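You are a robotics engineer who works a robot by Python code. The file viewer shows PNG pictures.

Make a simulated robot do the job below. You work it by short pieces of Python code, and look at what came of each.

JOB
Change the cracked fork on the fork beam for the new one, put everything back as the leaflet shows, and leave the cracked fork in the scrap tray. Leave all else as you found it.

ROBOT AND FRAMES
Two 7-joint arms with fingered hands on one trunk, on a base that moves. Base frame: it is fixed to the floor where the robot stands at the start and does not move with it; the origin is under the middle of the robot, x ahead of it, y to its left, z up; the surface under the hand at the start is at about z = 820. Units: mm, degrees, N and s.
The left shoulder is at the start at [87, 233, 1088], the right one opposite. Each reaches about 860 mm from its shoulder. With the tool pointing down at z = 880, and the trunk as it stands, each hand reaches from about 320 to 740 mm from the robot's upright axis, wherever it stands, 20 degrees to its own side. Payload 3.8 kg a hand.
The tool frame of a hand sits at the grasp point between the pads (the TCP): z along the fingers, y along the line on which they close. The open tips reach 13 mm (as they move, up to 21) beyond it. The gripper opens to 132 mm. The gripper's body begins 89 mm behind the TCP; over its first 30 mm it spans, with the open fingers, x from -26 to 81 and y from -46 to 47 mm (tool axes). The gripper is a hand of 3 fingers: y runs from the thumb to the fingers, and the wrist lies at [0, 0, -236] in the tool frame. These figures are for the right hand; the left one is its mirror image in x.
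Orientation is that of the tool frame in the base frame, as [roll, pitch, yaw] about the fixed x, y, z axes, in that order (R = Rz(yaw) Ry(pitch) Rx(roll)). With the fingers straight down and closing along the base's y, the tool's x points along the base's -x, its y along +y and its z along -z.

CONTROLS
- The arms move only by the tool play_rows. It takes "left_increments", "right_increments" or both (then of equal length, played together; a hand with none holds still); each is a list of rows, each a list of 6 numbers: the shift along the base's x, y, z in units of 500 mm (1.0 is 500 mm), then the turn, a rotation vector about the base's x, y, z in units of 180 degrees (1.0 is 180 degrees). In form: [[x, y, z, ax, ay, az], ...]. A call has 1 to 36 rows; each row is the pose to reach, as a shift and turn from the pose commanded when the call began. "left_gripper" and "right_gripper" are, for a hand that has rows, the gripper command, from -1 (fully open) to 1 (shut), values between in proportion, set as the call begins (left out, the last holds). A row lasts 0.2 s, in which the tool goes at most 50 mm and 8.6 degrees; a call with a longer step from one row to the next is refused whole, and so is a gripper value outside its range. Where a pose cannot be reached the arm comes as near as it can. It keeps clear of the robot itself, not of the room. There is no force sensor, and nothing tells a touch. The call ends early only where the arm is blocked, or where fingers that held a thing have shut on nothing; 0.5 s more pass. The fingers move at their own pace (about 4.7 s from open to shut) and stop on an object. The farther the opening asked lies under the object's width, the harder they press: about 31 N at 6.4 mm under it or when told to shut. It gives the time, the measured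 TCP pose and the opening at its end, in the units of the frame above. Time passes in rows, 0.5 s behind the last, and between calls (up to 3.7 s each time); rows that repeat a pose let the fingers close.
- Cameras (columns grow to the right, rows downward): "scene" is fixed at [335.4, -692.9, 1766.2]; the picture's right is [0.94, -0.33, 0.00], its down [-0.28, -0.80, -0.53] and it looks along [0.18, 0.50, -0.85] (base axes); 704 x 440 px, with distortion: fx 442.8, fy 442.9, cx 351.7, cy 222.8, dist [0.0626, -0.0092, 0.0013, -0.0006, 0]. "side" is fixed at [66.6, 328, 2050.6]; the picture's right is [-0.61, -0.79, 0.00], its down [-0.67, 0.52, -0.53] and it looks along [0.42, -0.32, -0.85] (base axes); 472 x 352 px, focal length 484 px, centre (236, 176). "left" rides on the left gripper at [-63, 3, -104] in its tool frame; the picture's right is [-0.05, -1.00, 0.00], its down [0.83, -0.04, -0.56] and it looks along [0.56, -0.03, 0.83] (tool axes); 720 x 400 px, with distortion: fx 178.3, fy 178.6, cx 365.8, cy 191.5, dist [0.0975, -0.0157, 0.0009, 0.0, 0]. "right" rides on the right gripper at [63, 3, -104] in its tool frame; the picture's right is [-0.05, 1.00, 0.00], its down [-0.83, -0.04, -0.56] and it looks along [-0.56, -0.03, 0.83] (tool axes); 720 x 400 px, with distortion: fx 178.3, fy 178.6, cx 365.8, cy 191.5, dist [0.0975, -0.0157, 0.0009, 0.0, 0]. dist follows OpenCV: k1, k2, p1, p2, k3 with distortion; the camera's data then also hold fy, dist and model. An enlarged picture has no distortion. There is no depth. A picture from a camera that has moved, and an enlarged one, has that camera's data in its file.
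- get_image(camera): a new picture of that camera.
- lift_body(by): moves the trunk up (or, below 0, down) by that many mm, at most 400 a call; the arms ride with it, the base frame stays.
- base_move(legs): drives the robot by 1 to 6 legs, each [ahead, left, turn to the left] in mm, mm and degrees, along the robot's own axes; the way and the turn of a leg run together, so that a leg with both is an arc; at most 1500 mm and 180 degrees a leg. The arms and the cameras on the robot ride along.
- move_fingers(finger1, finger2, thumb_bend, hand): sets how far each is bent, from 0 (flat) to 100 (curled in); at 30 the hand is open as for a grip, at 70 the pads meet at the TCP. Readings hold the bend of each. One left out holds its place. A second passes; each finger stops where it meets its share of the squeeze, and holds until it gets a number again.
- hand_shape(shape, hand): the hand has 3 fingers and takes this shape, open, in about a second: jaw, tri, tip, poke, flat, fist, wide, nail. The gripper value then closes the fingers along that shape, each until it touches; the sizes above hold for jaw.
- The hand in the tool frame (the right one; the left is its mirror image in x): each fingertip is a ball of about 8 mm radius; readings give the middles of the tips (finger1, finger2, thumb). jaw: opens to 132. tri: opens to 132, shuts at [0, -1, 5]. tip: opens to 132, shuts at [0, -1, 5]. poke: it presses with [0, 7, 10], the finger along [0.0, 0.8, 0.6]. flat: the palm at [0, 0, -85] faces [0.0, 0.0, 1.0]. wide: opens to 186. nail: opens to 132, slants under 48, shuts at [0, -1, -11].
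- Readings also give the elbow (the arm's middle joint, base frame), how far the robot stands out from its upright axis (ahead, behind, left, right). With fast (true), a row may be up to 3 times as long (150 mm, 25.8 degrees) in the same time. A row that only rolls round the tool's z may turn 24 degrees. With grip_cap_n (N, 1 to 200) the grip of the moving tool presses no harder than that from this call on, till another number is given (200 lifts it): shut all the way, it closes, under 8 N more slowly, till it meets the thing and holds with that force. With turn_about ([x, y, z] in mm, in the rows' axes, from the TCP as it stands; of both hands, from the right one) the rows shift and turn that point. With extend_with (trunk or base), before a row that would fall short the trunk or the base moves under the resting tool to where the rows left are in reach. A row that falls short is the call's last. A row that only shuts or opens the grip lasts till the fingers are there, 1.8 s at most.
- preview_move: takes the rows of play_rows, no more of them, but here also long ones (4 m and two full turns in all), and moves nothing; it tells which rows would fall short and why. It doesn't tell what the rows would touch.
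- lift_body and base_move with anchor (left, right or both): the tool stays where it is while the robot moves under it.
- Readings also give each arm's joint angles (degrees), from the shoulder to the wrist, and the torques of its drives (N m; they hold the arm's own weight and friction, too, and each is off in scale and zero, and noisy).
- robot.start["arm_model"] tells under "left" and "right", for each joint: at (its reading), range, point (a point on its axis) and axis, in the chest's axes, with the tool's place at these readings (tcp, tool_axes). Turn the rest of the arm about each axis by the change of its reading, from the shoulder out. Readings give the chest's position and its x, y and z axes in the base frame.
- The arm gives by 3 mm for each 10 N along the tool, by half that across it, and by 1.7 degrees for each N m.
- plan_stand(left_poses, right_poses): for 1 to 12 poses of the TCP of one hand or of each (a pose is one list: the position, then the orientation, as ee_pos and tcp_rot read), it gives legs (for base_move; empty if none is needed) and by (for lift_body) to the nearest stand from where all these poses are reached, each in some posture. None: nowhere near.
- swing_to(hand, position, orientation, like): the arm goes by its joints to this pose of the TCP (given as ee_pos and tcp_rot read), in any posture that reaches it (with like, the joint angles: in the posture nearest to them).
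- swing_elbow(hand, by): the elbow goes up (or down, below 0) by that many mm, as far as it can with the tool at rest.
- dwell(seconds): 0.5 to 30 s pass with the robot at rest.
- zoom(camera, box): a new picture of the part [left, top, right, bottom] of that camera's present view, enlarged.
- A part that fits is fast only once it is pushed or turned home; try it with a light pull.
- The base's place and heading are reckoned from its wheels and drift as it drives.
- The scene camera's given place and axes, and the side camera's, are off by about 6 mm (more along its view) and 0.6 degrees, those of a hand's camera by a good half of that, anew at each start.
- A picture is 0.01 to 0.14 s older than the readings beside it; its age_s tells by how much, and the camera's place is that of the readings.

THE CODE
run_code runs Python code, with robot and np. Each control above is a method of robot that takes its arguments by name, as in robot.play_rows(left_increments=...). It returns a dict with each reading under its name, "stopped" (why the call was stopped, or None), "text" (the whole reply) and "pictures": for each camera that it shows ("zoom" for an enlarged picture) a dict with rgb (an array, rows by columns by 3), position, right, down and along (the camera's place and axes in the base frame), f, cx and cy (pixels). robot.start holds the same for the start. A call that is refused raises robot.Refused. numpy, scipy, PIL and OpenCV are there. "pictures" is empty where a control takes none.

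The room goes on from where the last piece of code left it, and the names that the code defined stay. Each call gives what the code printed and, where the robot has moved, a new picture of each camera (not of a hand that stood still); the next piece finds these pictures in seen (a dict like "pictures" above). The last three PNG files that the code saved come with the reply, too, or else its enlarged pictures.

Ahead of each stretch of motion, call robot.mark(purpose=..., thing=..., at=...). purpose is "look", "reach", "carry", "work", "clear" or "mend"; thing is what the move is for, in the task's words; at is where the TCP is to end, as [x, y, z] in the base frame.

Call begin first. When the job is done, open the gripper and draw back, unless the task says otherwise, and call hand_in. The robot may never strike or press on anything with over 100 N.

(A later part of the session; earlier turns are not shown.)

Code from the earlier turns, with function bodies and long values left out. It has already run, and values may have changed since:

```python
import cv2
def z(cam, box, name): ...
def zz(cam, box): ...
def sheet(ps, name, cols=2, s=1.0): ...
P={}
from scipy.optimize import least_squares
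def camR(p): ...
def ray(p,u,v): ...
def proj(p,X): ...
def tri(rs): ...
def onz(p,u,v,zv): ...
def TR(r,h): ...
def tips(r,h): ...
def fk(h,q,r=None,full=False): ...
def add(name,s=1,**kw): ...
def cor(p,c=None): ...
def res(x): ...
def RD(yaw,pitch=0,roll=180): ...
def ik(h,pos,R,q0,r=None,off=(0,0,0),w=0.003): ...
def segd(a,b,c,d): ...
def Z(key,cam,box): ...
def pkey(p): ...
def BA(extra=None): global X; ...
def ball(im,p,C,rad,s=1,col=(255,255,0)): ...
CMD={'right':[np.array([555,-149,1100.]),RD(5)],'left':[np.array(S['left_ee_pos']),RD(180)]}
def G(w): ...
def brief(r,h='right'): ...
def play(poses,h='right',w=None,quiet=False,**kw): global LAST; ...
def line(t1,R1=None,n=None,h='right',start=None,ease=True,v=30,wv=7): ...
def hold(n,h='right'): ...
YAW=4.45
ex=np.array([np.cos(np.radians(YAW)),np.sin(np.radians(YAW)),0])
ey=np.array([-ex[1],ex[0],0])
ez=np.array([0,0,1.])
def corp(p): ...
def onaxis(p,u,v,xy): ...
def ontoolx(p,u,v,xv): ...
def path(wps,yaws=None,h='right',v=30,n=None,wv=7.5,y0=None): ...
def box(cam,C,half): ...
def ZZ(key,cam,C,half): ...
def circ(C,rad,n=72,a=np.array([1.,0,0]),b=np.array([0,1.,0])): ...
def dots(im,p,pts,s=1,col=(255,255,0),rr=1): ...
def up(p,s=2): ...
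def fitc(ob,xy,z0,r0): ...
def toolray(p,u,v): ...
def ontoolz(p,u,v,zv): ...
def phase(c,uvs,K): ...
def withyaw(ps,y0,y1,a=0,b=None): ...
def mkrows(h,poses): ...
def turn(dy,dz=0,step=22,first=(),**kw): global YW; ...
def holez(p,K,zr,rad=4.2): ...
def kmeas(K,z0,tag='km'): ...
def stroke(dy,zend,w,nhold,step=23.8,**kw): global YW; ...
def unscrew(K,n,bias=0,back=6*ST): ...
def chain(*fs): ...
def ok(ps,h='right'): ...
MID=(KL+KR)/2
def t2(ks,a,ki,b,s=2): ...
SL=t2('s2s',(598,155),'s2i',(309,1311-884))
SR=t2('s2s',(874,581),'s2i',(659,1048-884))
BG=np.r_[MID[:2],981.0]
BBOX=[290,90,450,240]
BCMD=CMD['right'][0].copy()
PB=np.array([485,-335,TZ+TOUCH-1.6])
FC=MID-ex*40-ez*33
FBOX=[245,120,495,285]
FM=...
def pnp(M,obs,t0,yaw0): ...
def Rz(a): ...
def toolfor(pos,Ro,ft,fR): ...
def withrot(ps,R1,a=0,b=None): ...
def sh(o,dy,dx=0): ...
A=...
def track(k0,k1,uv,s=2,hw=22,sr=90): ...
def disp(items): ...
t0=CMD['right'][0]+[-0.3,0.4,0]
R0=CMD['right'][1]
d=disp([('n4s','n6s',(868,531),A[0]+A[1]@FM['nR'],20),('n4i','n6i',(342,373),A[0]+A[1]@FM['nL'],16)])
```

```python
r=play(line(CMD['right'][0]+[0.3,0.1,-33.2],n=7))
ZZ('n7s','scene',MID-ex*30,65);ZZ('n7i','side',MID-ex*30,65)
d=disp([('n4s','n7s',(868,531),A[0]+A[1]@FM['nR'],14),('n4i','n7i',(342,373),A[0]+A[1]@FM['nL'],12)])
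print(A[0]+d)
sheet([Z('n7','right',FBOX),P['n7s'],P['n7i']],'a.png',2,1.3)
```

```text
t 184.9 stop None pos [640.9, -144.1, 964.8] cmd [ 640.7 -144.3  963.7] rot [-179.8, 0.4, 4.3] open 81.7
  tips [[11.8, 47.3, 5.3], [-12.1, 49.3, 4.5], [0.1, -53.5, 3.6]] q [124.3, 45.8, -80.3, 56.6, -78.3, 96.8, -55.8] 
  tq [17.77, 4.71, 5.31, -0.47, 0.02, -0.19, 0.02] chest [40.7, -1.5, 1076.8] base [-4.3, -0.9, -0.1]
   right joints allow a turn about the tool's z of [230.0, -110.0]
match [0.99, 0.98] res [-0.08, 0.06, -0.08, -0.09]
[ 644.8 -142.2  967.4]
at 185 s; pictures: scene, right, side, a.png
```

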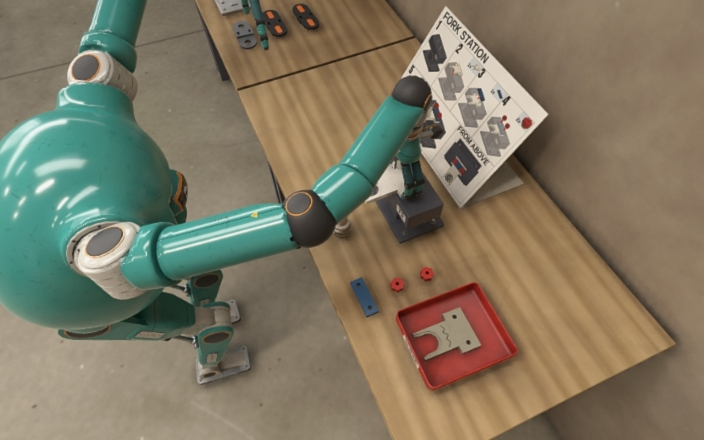

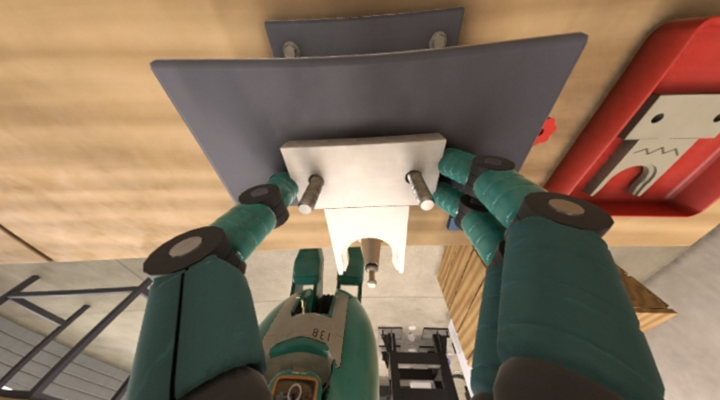

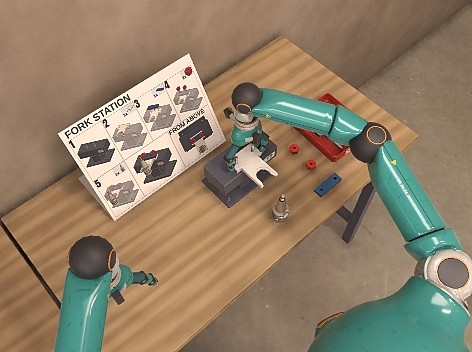

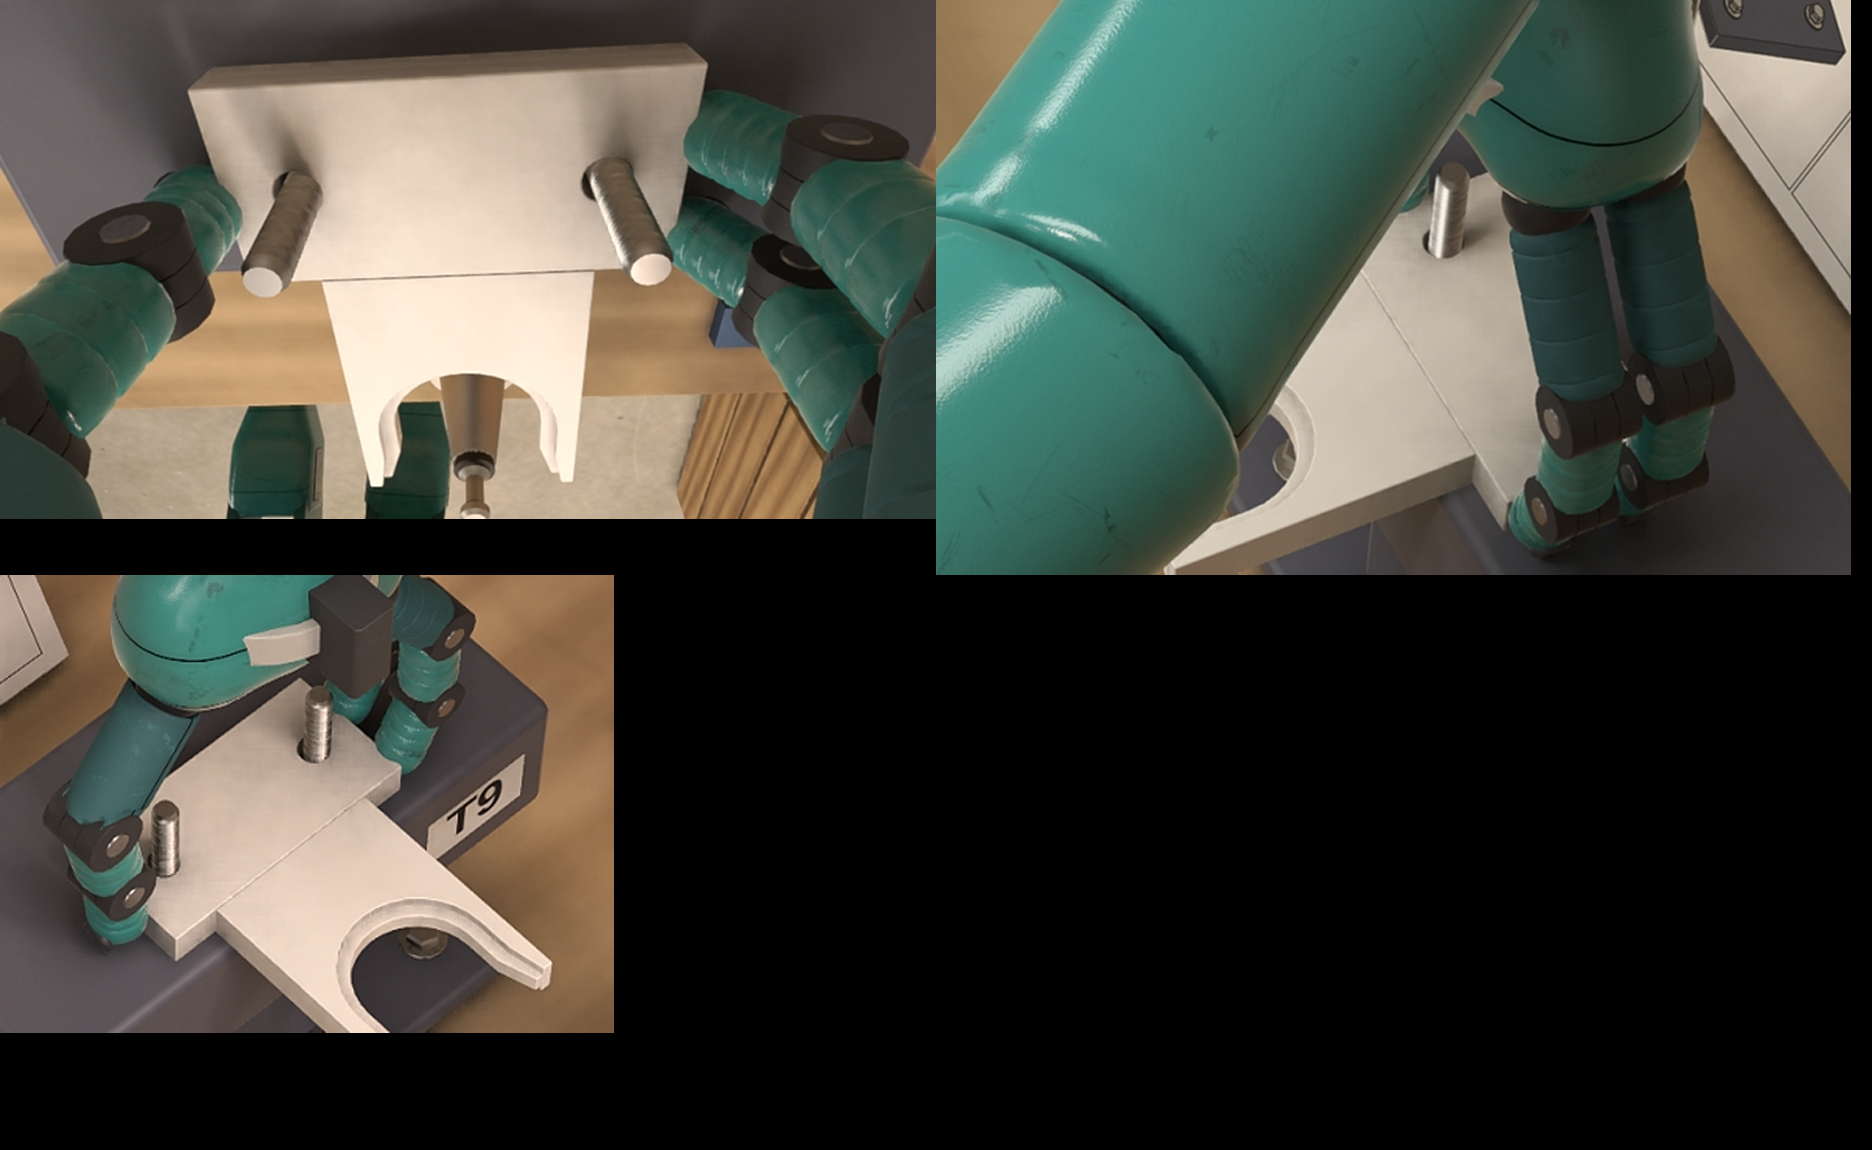

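```python
BM=dict(hL=(30,0,0),hR=(-30,0,0),a=(44.7,14.65,0),b=(44.7,-14.65,0),c=(-44.7,14.65,0),d=(-44.7,-14.65,0))
Bp=pnp(BM,[('b8',2,dict(hL=(707.5,209.5),hR=(723,630),a=(572,80),b=(834,66),c=(635,711),d=(820,704)))],PB,94)
robot.mark(purpose='clear',thing='new fork',at=[641.,-145.,1020.])
t0=CMD['right'][0]+[0,-0.8,0.3]; R0=CMD['right'][1]
r=play([(t0,R0)]*3+line(t0+[0,1,54],RD(4.4),n=4,start=(t0,R0)),w=98); YW=4.4
BG2=np.r_[Bp[0][:2],Bp[0][2]-2.2]
ps=withyaw(path([[610,-200,1026],[510,-320,975],np.r_[BG2[:2],900],BG2+ez*16],n=17),YW,94.4,0,12)
ok(ps)
robot.mark(purpose='reach',thing='clamp bar',at=[float(v) for v in BG2])
r=play(ps,w=41); YW=94.4
sheet([Z('b9','right',BBOX)],'a.png',1,2)
sheet([ZZ('n8s','scene',FC,65),ZZ('n8i','side',FC,65)],'b.png',1,2)
```

```text
base [ 486.8 -335.8  835.8] [0.24, -0.54, 94.37] rms 0.3 | in tool [-1.1  2.8 39.7] [0.14, -0.54, -0.02]
t 187.6 stop None pos [639.8, -143.3, 1018.4] cmd [ 640.7 -144.1 1018. ] rot [179.9, -0.1, 4.4] open 97.3
  tips [[12.3, 57.0, 5.2], [-12.1, 57.6, 4.6], [0.7, -58.3, 3.8]] q [129.2, 44.4, -79.3, 51.3, -77.7, 102.1, -58.0] 
  tq [19.05, 4.01, 5.01, -0.98, -0.03, 0.09, 0.01] chest [40.7, -1.4, 1076.8] base [-4.3, -0.9, -0.1]
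   right joints allow a turn about the tool's z of [230.0, -110.0]
t 191.4 stop None pos [487.5, -336.7, 848.7] cmd [ 486.8 -335.8  849.6] rot [180.0, -0.1, 94.6] open 40.8
  tips [[11.8, 27.8, 4.7], [-12.4, 28.6, 5.2], [0.6, -28.6, 3.6]] q [102.0, 89.4, -77.9, 108.1, -82.6, 80.0, -142.5] 
  tq [11.25, 5.52, 6.74, -0.77, -0.02, -0.01, 0.01] chest [40.6, -1.5, 1077.1] base [-4.3, -0.9, -0.1]
   right joints allow a turn about the tool's z of [310.0, -30.0]
at 192 s; pictures: scene, right, side, a.png, b.png
```

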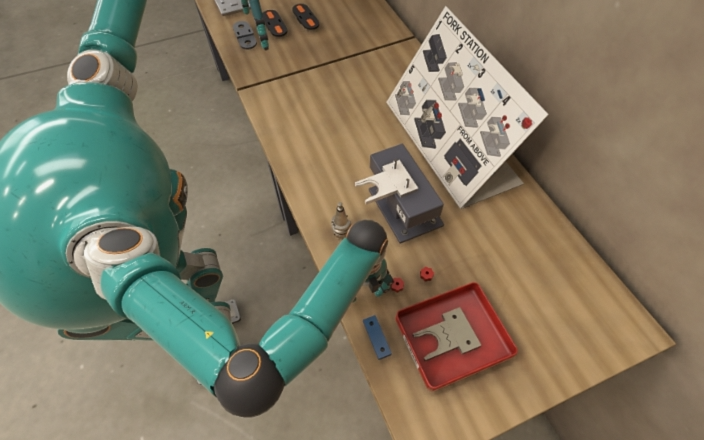

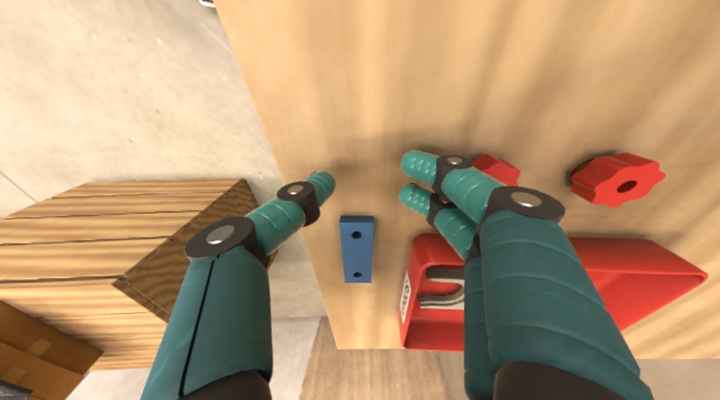

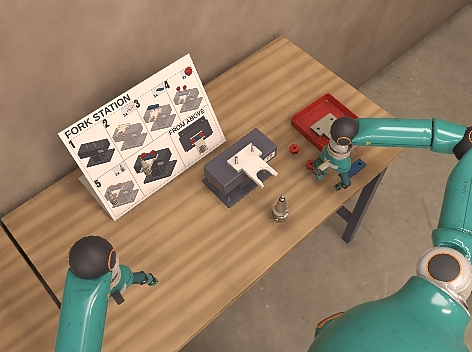

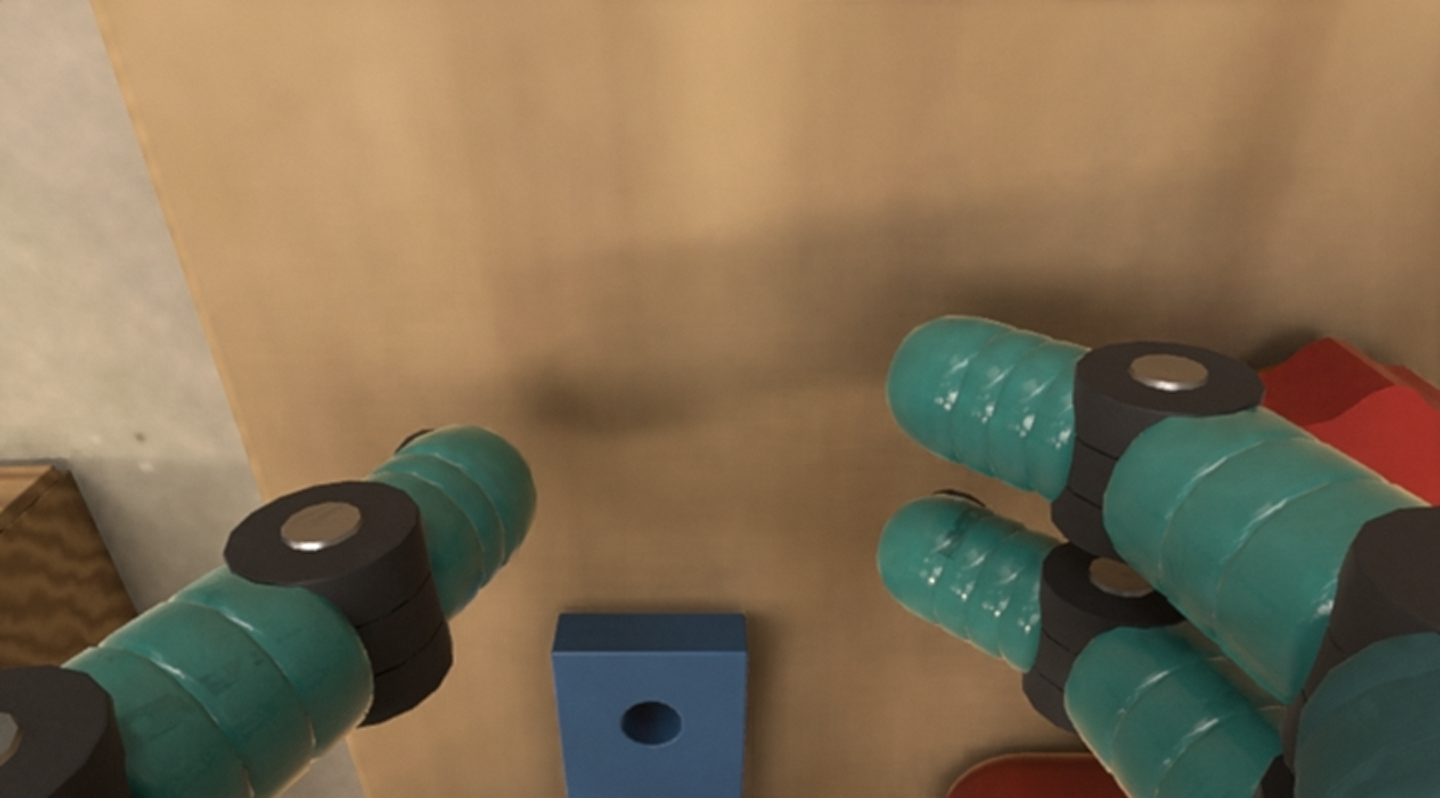

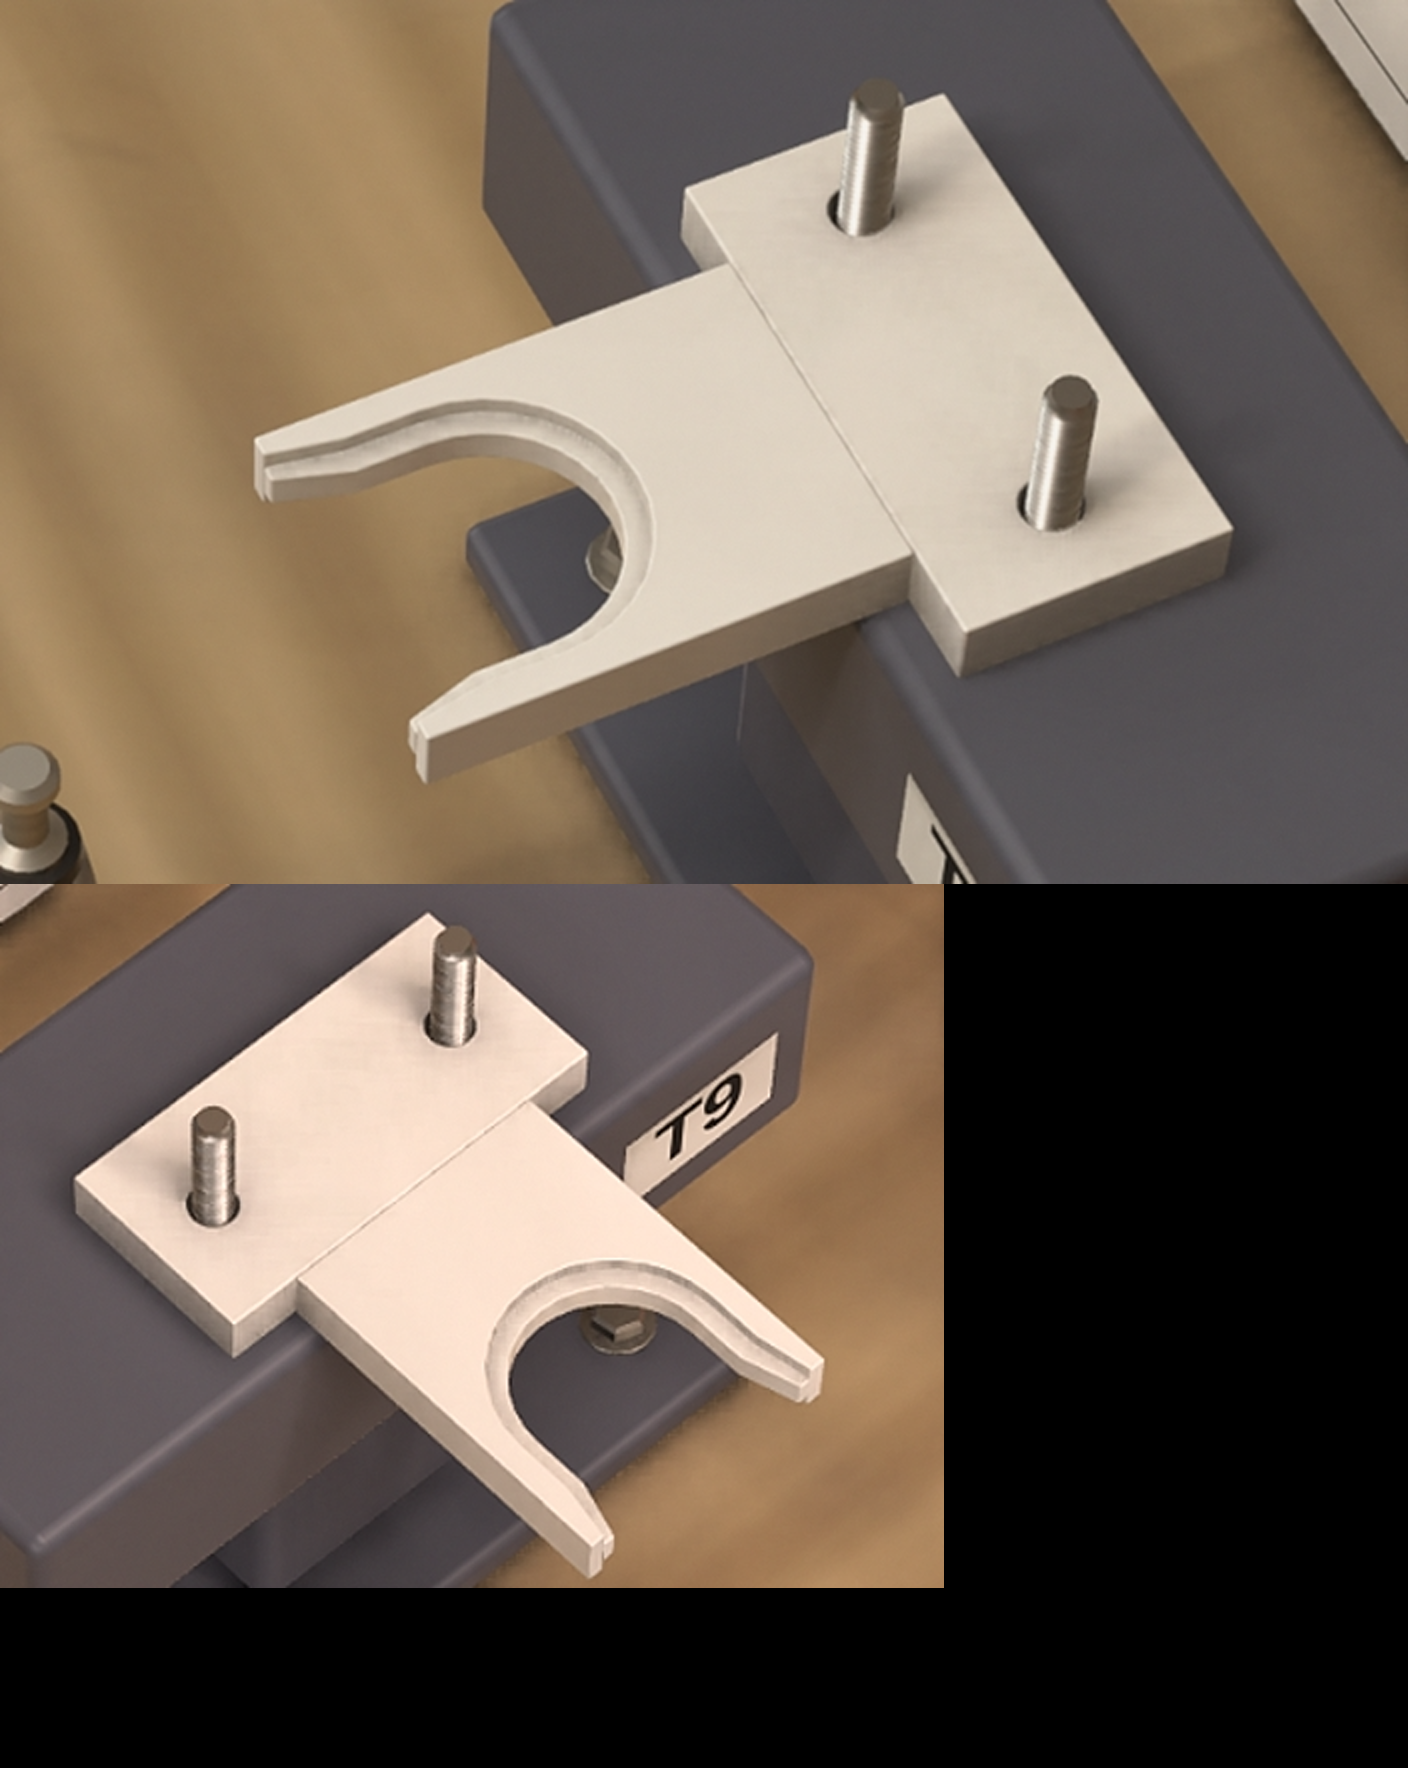

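```python
sheet([Z('b10','right',[310,205,405,292])],'a.png',1,2)
sheet([ZZ('b10s','scene',[485,-420,836],60)],'b.png',1,2)
sheet([ZZ('t1s','scene',[635,-480,840],125),ZZ('t1i','side',[635,-480,840],125),ZZ('h7i','side',[493,-153,890],70),P['h6i']],'c.png',2,1.3)
```

```text
at 192 s; pictures: a.png, b.png, c.png
```

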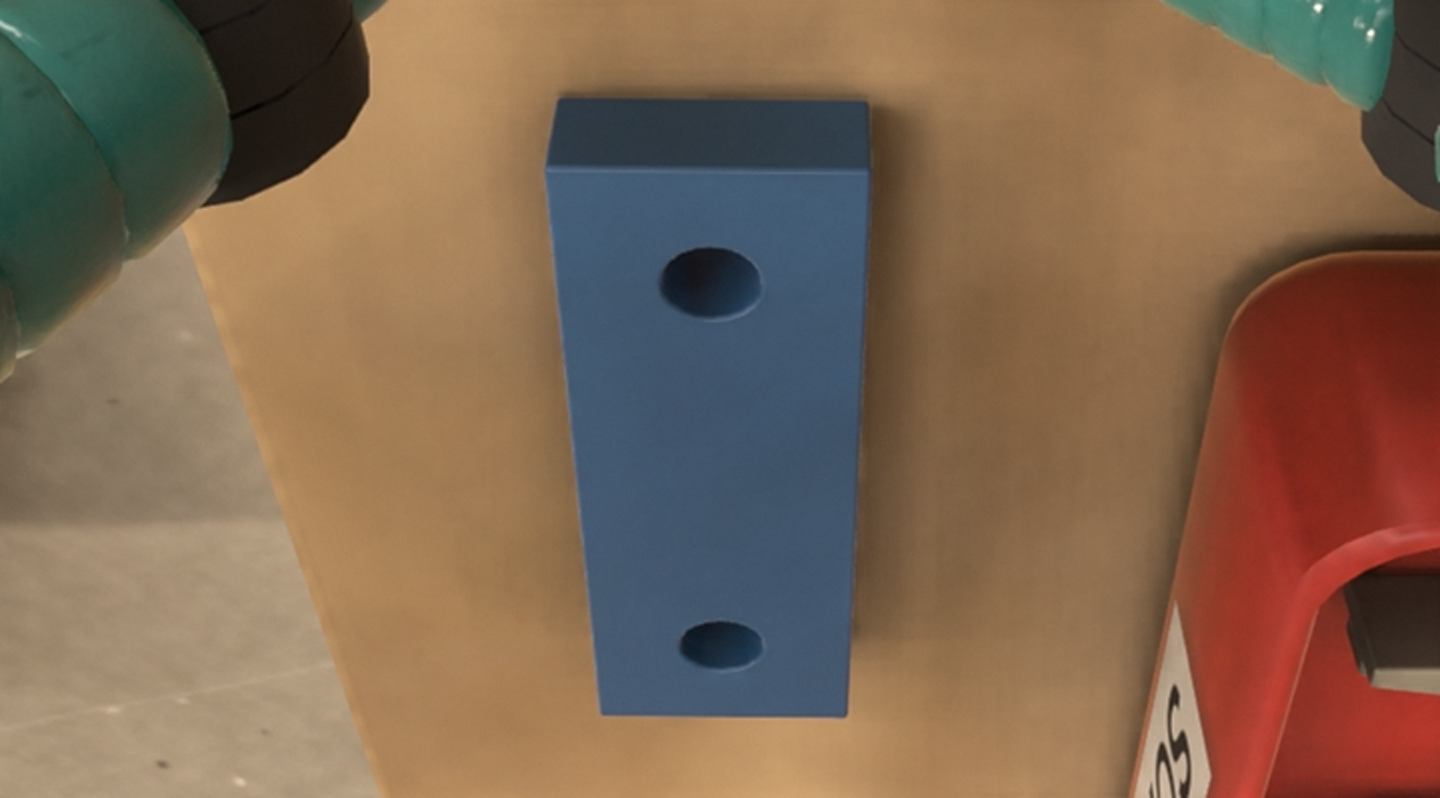

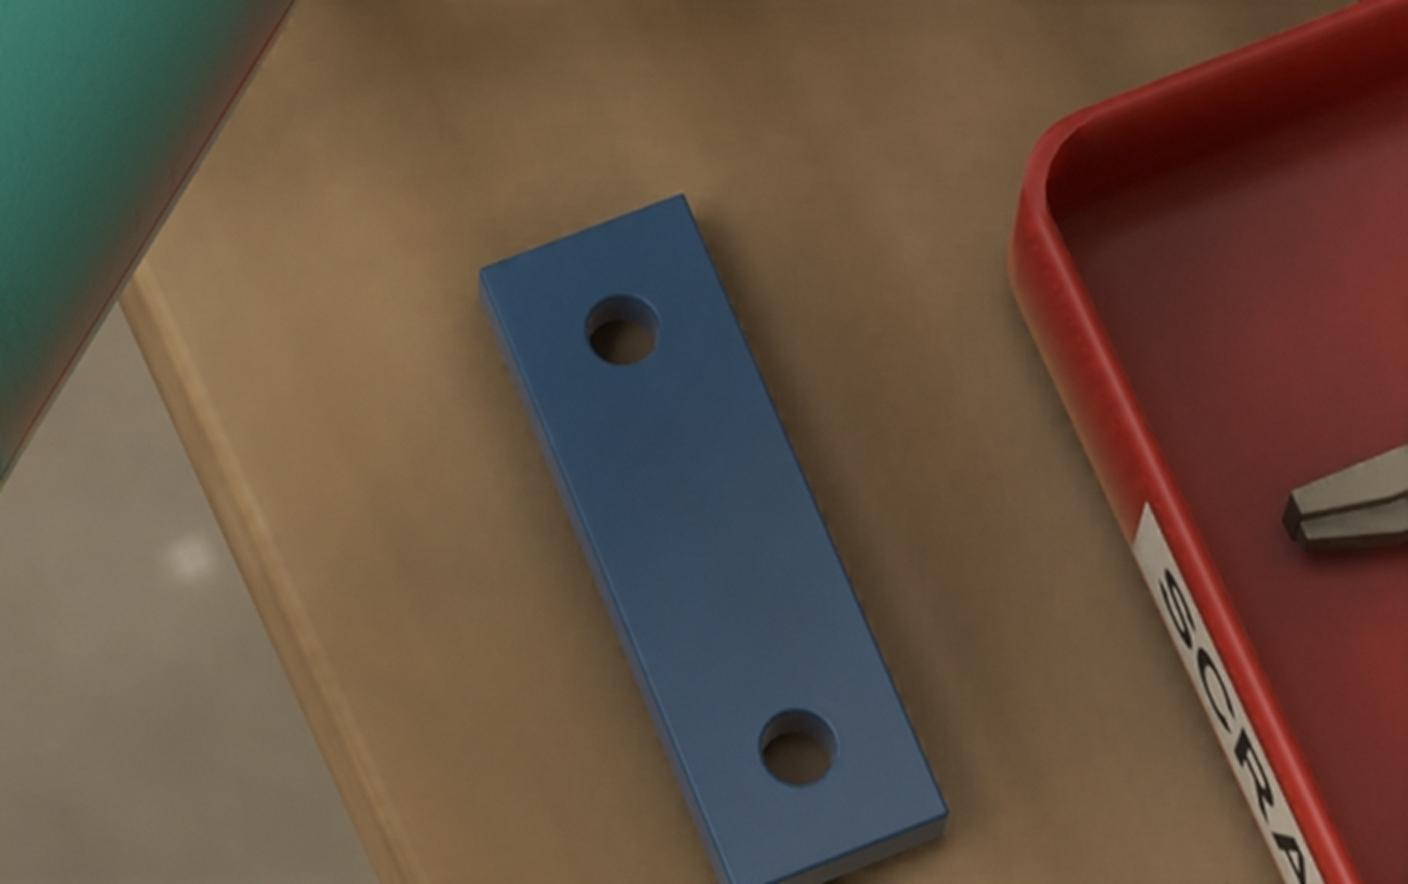

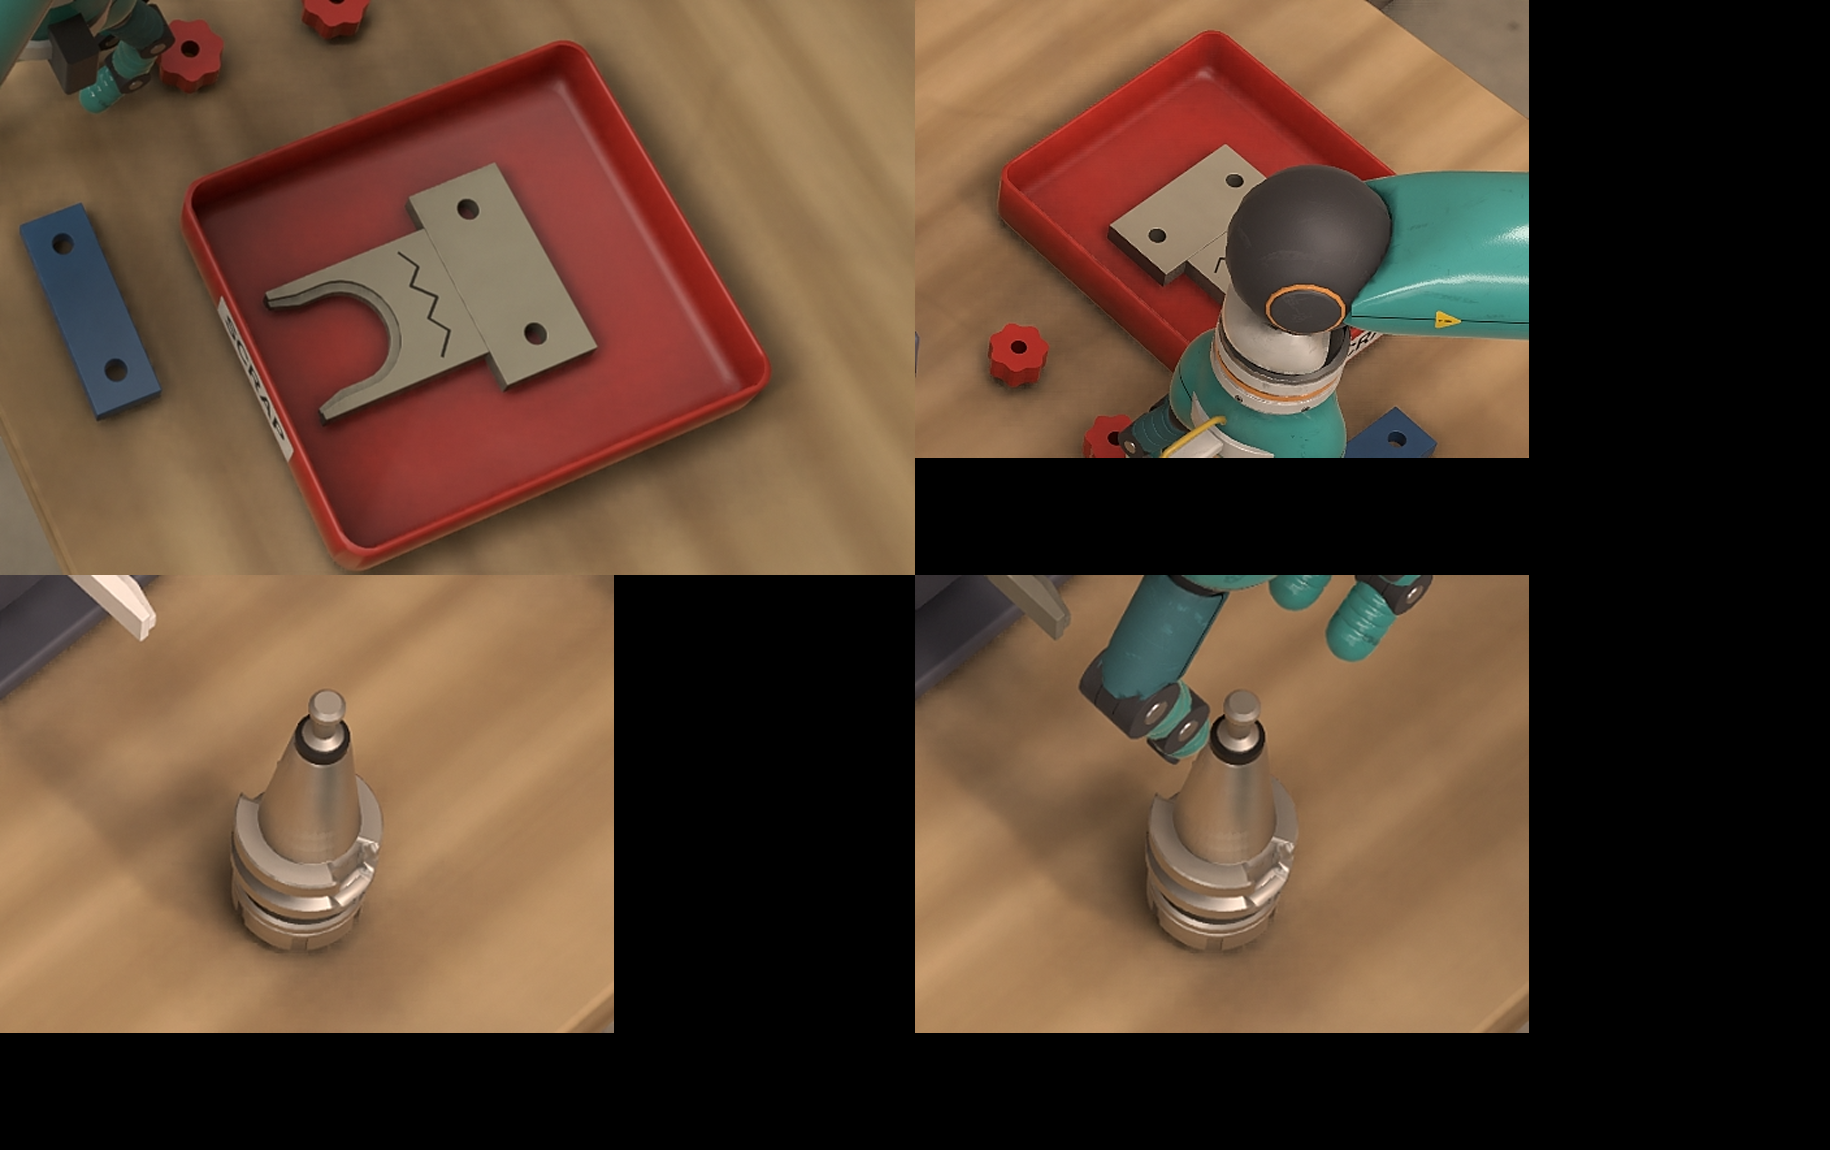

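```python
o1=('b10',2,dict(hL=(711,283),hR=(722,646),a=(546,167),b=(870,171),c=(600,715),d=(848,717)))
o2=('b10s',2,dict(hL=(622.5,329),hR=(798,747),a=(480,269),b=(684,194),d=(948,812)))
Bh=pnp(BM,[o1],PB,94); Bp=pnp(BM,[o1,o2],PB,94)
c=cor(P['b10s'])
print('label top corner',tri([ray(c,1147/2,503/2),ray(cor(P['b10']),1211/2,778/2)]),'label low corner',tri([ray(c,1133/2,542/2),ray(cor(P['b10']),1176/2,604/2)]))
for uv in [(1012,280),(1130,545),(1280,870)]: print(onz(c,uv[0]/2,uv[1]/2,829))
for k,uvs in [('b9',[(1168,372),(1263,388)]),('b5',[(1103,371),(1195,386),(1430,560)])]:
    print(P[k]['r']['right_opening'],[ontoolx(P[k],u/2,v/2,20) for u,v in uvs])
```

```text
base [ 480.  -429.3  835.7] [-0.13, -0.23, 91.22] rms 0.37 | in tool [-91.7 -14.9  12.8] [-0.14, -0.13, -3.38]
base [ 480.3 -429.8  835.4] [-0.13, -0.07, 91.26] rms 1.39 | in tool [-92.3 -14.6  13.2] [-0.13, 0.03, -3.34]
label top corner (array([ 532.3, -450.6,  854.5]), [0.5, 0.5]) label low corner (array([ 532.3, -449.8,  835.4]), [0.8, 0.8])
[ 533.2 -409.3  829. ]
[ 533.9 -448.3  829. ]
[ 535.3 -494.2  829. ]
40.8 [array([ 20. ,  42.3, -16.8]), array([ 20. ,  48.9, -20.9])]
28.2 [array([ 20. ,  34.1, -17.9]), array([ 20. ,  40.7, -21.7]), array([ 20. ,  44.6, -48.2])]
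at 192 s; pictures: none, as the robot has not moved
```

```python
BG2=np.array([479.0,-429.0,833.6])
robot.mark(purpose='reach',thing='clamp bar',at=[float(v) for v in BG2])
ps=withyaw(path([[479,-375,856],[478.8,-420,855],BG2+ez*14],n=7),YW,91.2)
ok(ps); r=play(ps,w=35); YW=91.2
sheet([Z('b11','right',BBOX)],'a.png',1,2)
sheet([ZZ('b11s','scene',[495,-430,846],60),ZZ('b11i','side',[495,-430,846],60)],'b.png',2,1.3)
```

```text
t 193.3 stop None pos [479.0, -430.3, 847.5] cmd [ 479.  -429.   847.6] rot [-179.8, 0.0, 91.4] open 34.6
  tips [[11.7, 24.5, 5.2], [-11.9, 25.7, 4.7], [0.2, -26.8, 4.1]] q [96.7, 98.1, -77.3, 101.5, -80.1, 78.0, -155.5] 
  tq [9.47, 6.46, 6.45, -0.89, -0.1, -0.02, 0.0] chest [40.5, -1.5, 1077.1] base [-4.3, -0.9, -0.1]
   right joints allow a turn about the tool's z of [320.0, -10.0]
at 193 s; pictures: scene, right, side, a.png, b.png
```

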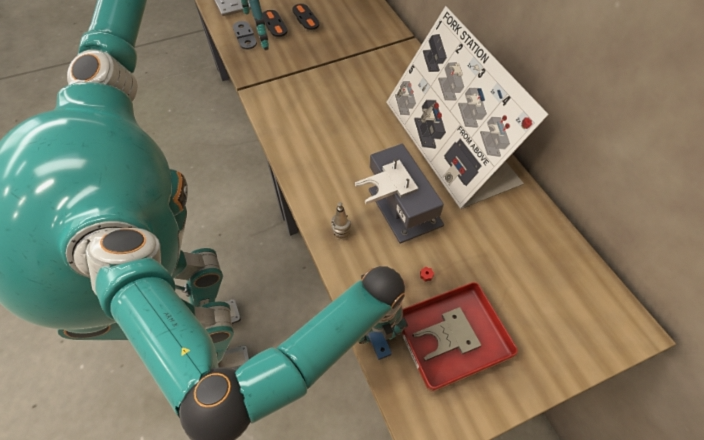

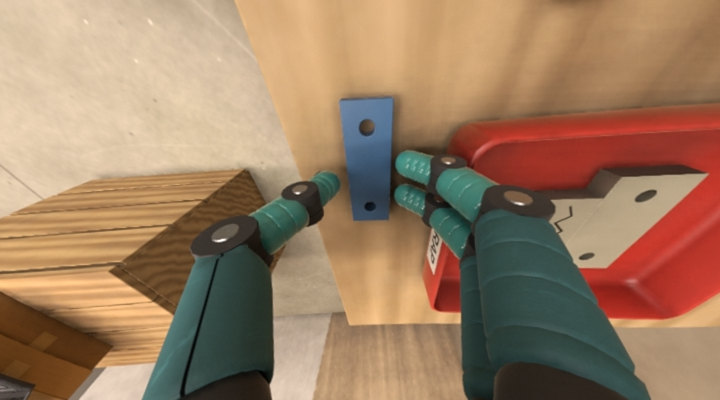

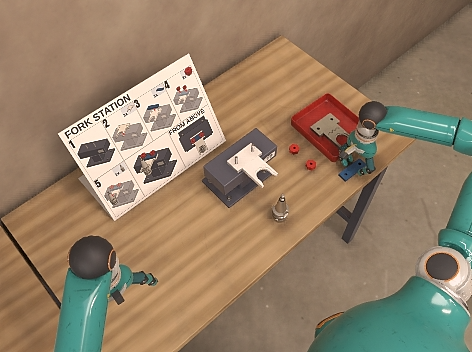

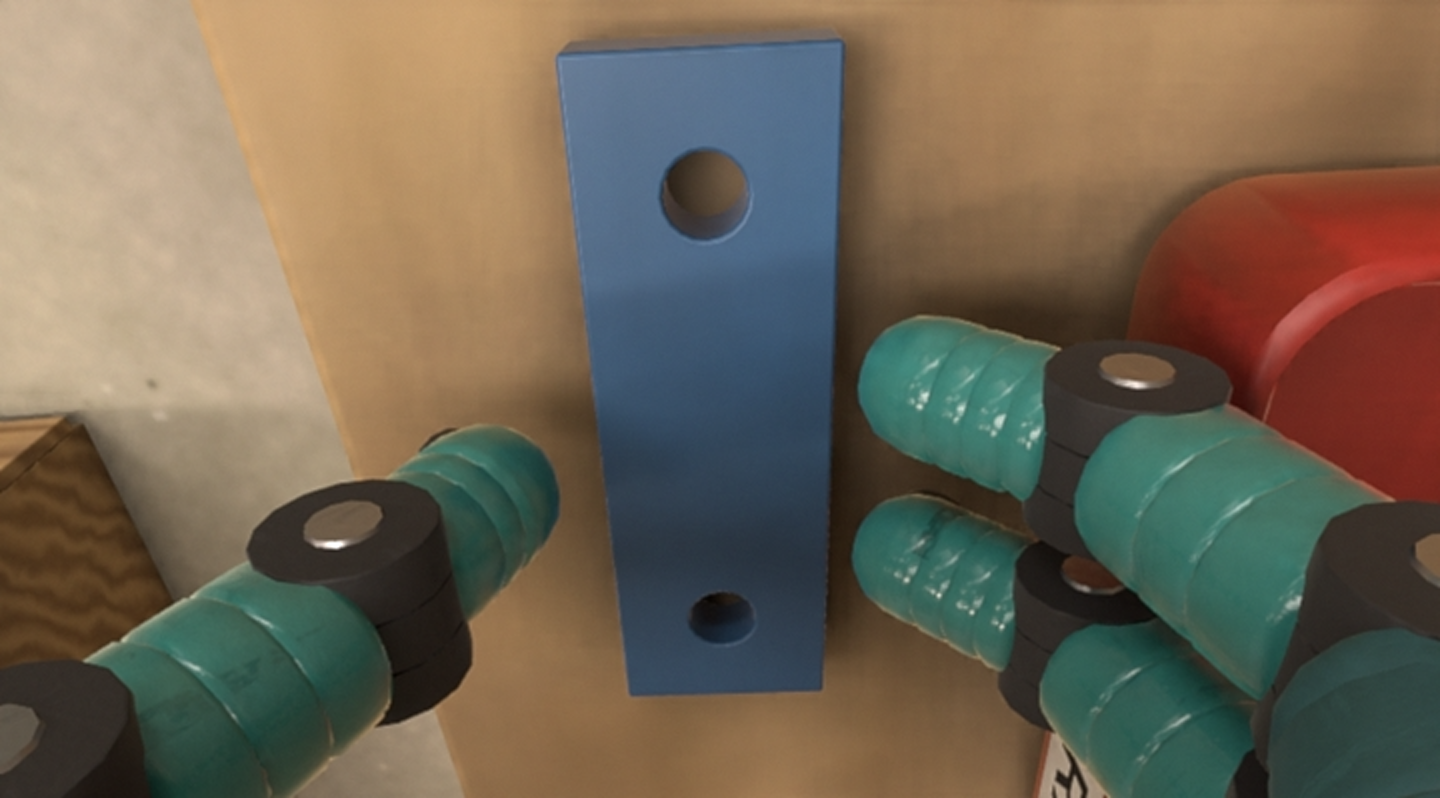

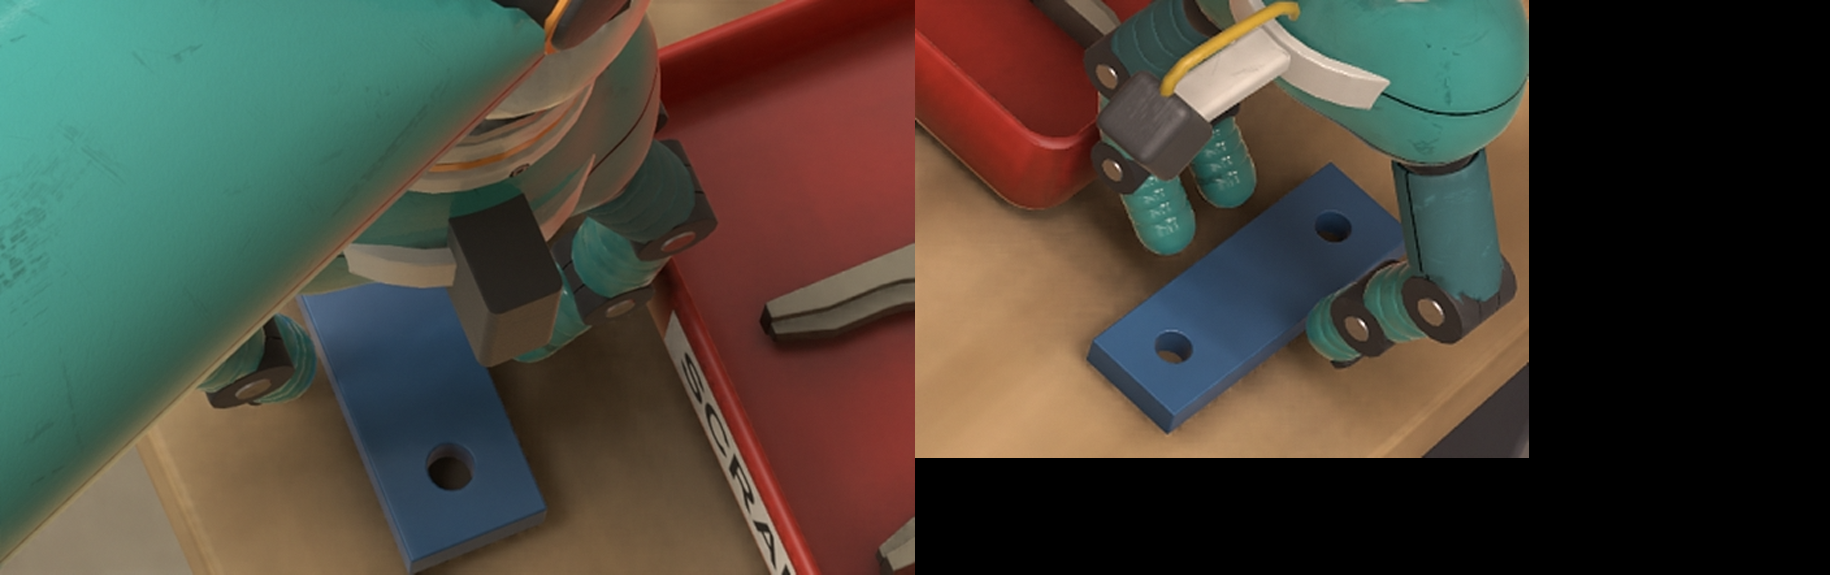

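```python
a1=pnp(BM,[('b11',2,dict(hL=(706,194),hR=(722.5,619),a=(556,57),b=(845,41),c=(629,695),d=(823,689)))],BG2,91)
a2=pnp(BM,[('b5',2,dict(a=(531,82),b=(854,65),c=(619,762),d=(829,755)))],BG,94)
dz=a1[2][2]-a2[2][2]; print(dz)
BG3=CMD['right'][0]+[0.4,0.5,-dz-0.4]
r=play(line(BG3,n=3))
r=play(hold(3),w=0,grip_cap_n=14)
Z('b12','right',BBOX)
robot.mark(purpose='carry',thing='clamp bar',at=[float(v) for v in BCMD])
r=play(line(BG3+[-1,0,32],n=4,ease=False))
Z('b13','right',BBOX)
sheet([P['b12'],P['b13']],'a.png',1,2)
```

```text
base [ 479.5 -430.1  836.8] [0.34, -0.7, 91.22] rms 0.54 | in tool [ 0.2  0.6 10.7] [0.14, -0.7, -0.17]
base [ 643.3 -143.3  978.7] [0.27, -0.77, 94.43] rms 0.59 | in tool [-0.6 -2.1 -2.7] [0.37, -0.67, 0.03]
13.376645916776267
t 194.2 stop None pos [478.4, -429.3, 835.8] cmd [ 479.4 -428.5  833.8] rot [-179.9, 0.1, 91.4] open 34.6
  tips [[11.7, 24.5, 5.2], [-11.5, 24.9, 5.1], [0.2, -26.8, 4.1]] q [95.5, 97.4, -77.7, 101.5, -80.9, 76.3, -155.2] 
  tq [9.15, 7.1, 6.47, -0.42, -0.12, -0.19, -0.03] chest [40.4, -1.5, 1077.1] base [-4.3, -0.9, -0.1]
   right joints allow a turn about the tool's z of [320.0, -10.0]
t 195.6 stop None pos [478.8, -429.1, 835.3] cmd [ 479.4 -428.5  833.8] rot [-179.9, 0.1, 91.5] open 26.0
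  tips [[12.2, 21.0, 5.5], [-12.1, 20.4, 4.7], [-1.1, -21.1, 3.5]] q [95.4, 97.4, -77.7, 101.5, -80.9, 76.2, -155.1] 
  tq [8.55, 7.17, 5.58, -0.25, 0.16, 0.26, -0.03] chest [40.5, -1.4, 1077.1] base [-4.3, -0.9, -0.1]
   right joints allow a turn about the tool's z of [320.0, -10.0]
t 196.9 stop None pos [478.0, -430.0, 866.0] cmd [ 478.4 -428.5  865.8] rot [-179.8, 0.1, 91.4] open 26.0
  tips [[12.2, 20.6, 5.9], [-12.1, 20.4, 4.7], [-1.1, -21.1, 3.5]] q [97.7, 98.8, -75.4, 101.6, -79.2, 80.8, -155.5] 
  tq [10.83, 6.51, 7.3, -1.35, 0.1, 0.12, -0.07] chest [40.7, -1.6, 1077.1] base [-4.3, -0.9, -0.1]
   right joints allow a turn about the tool's z of [320.0, -10.0]
at 197 s; pictures: scene, right, side, a.png
```

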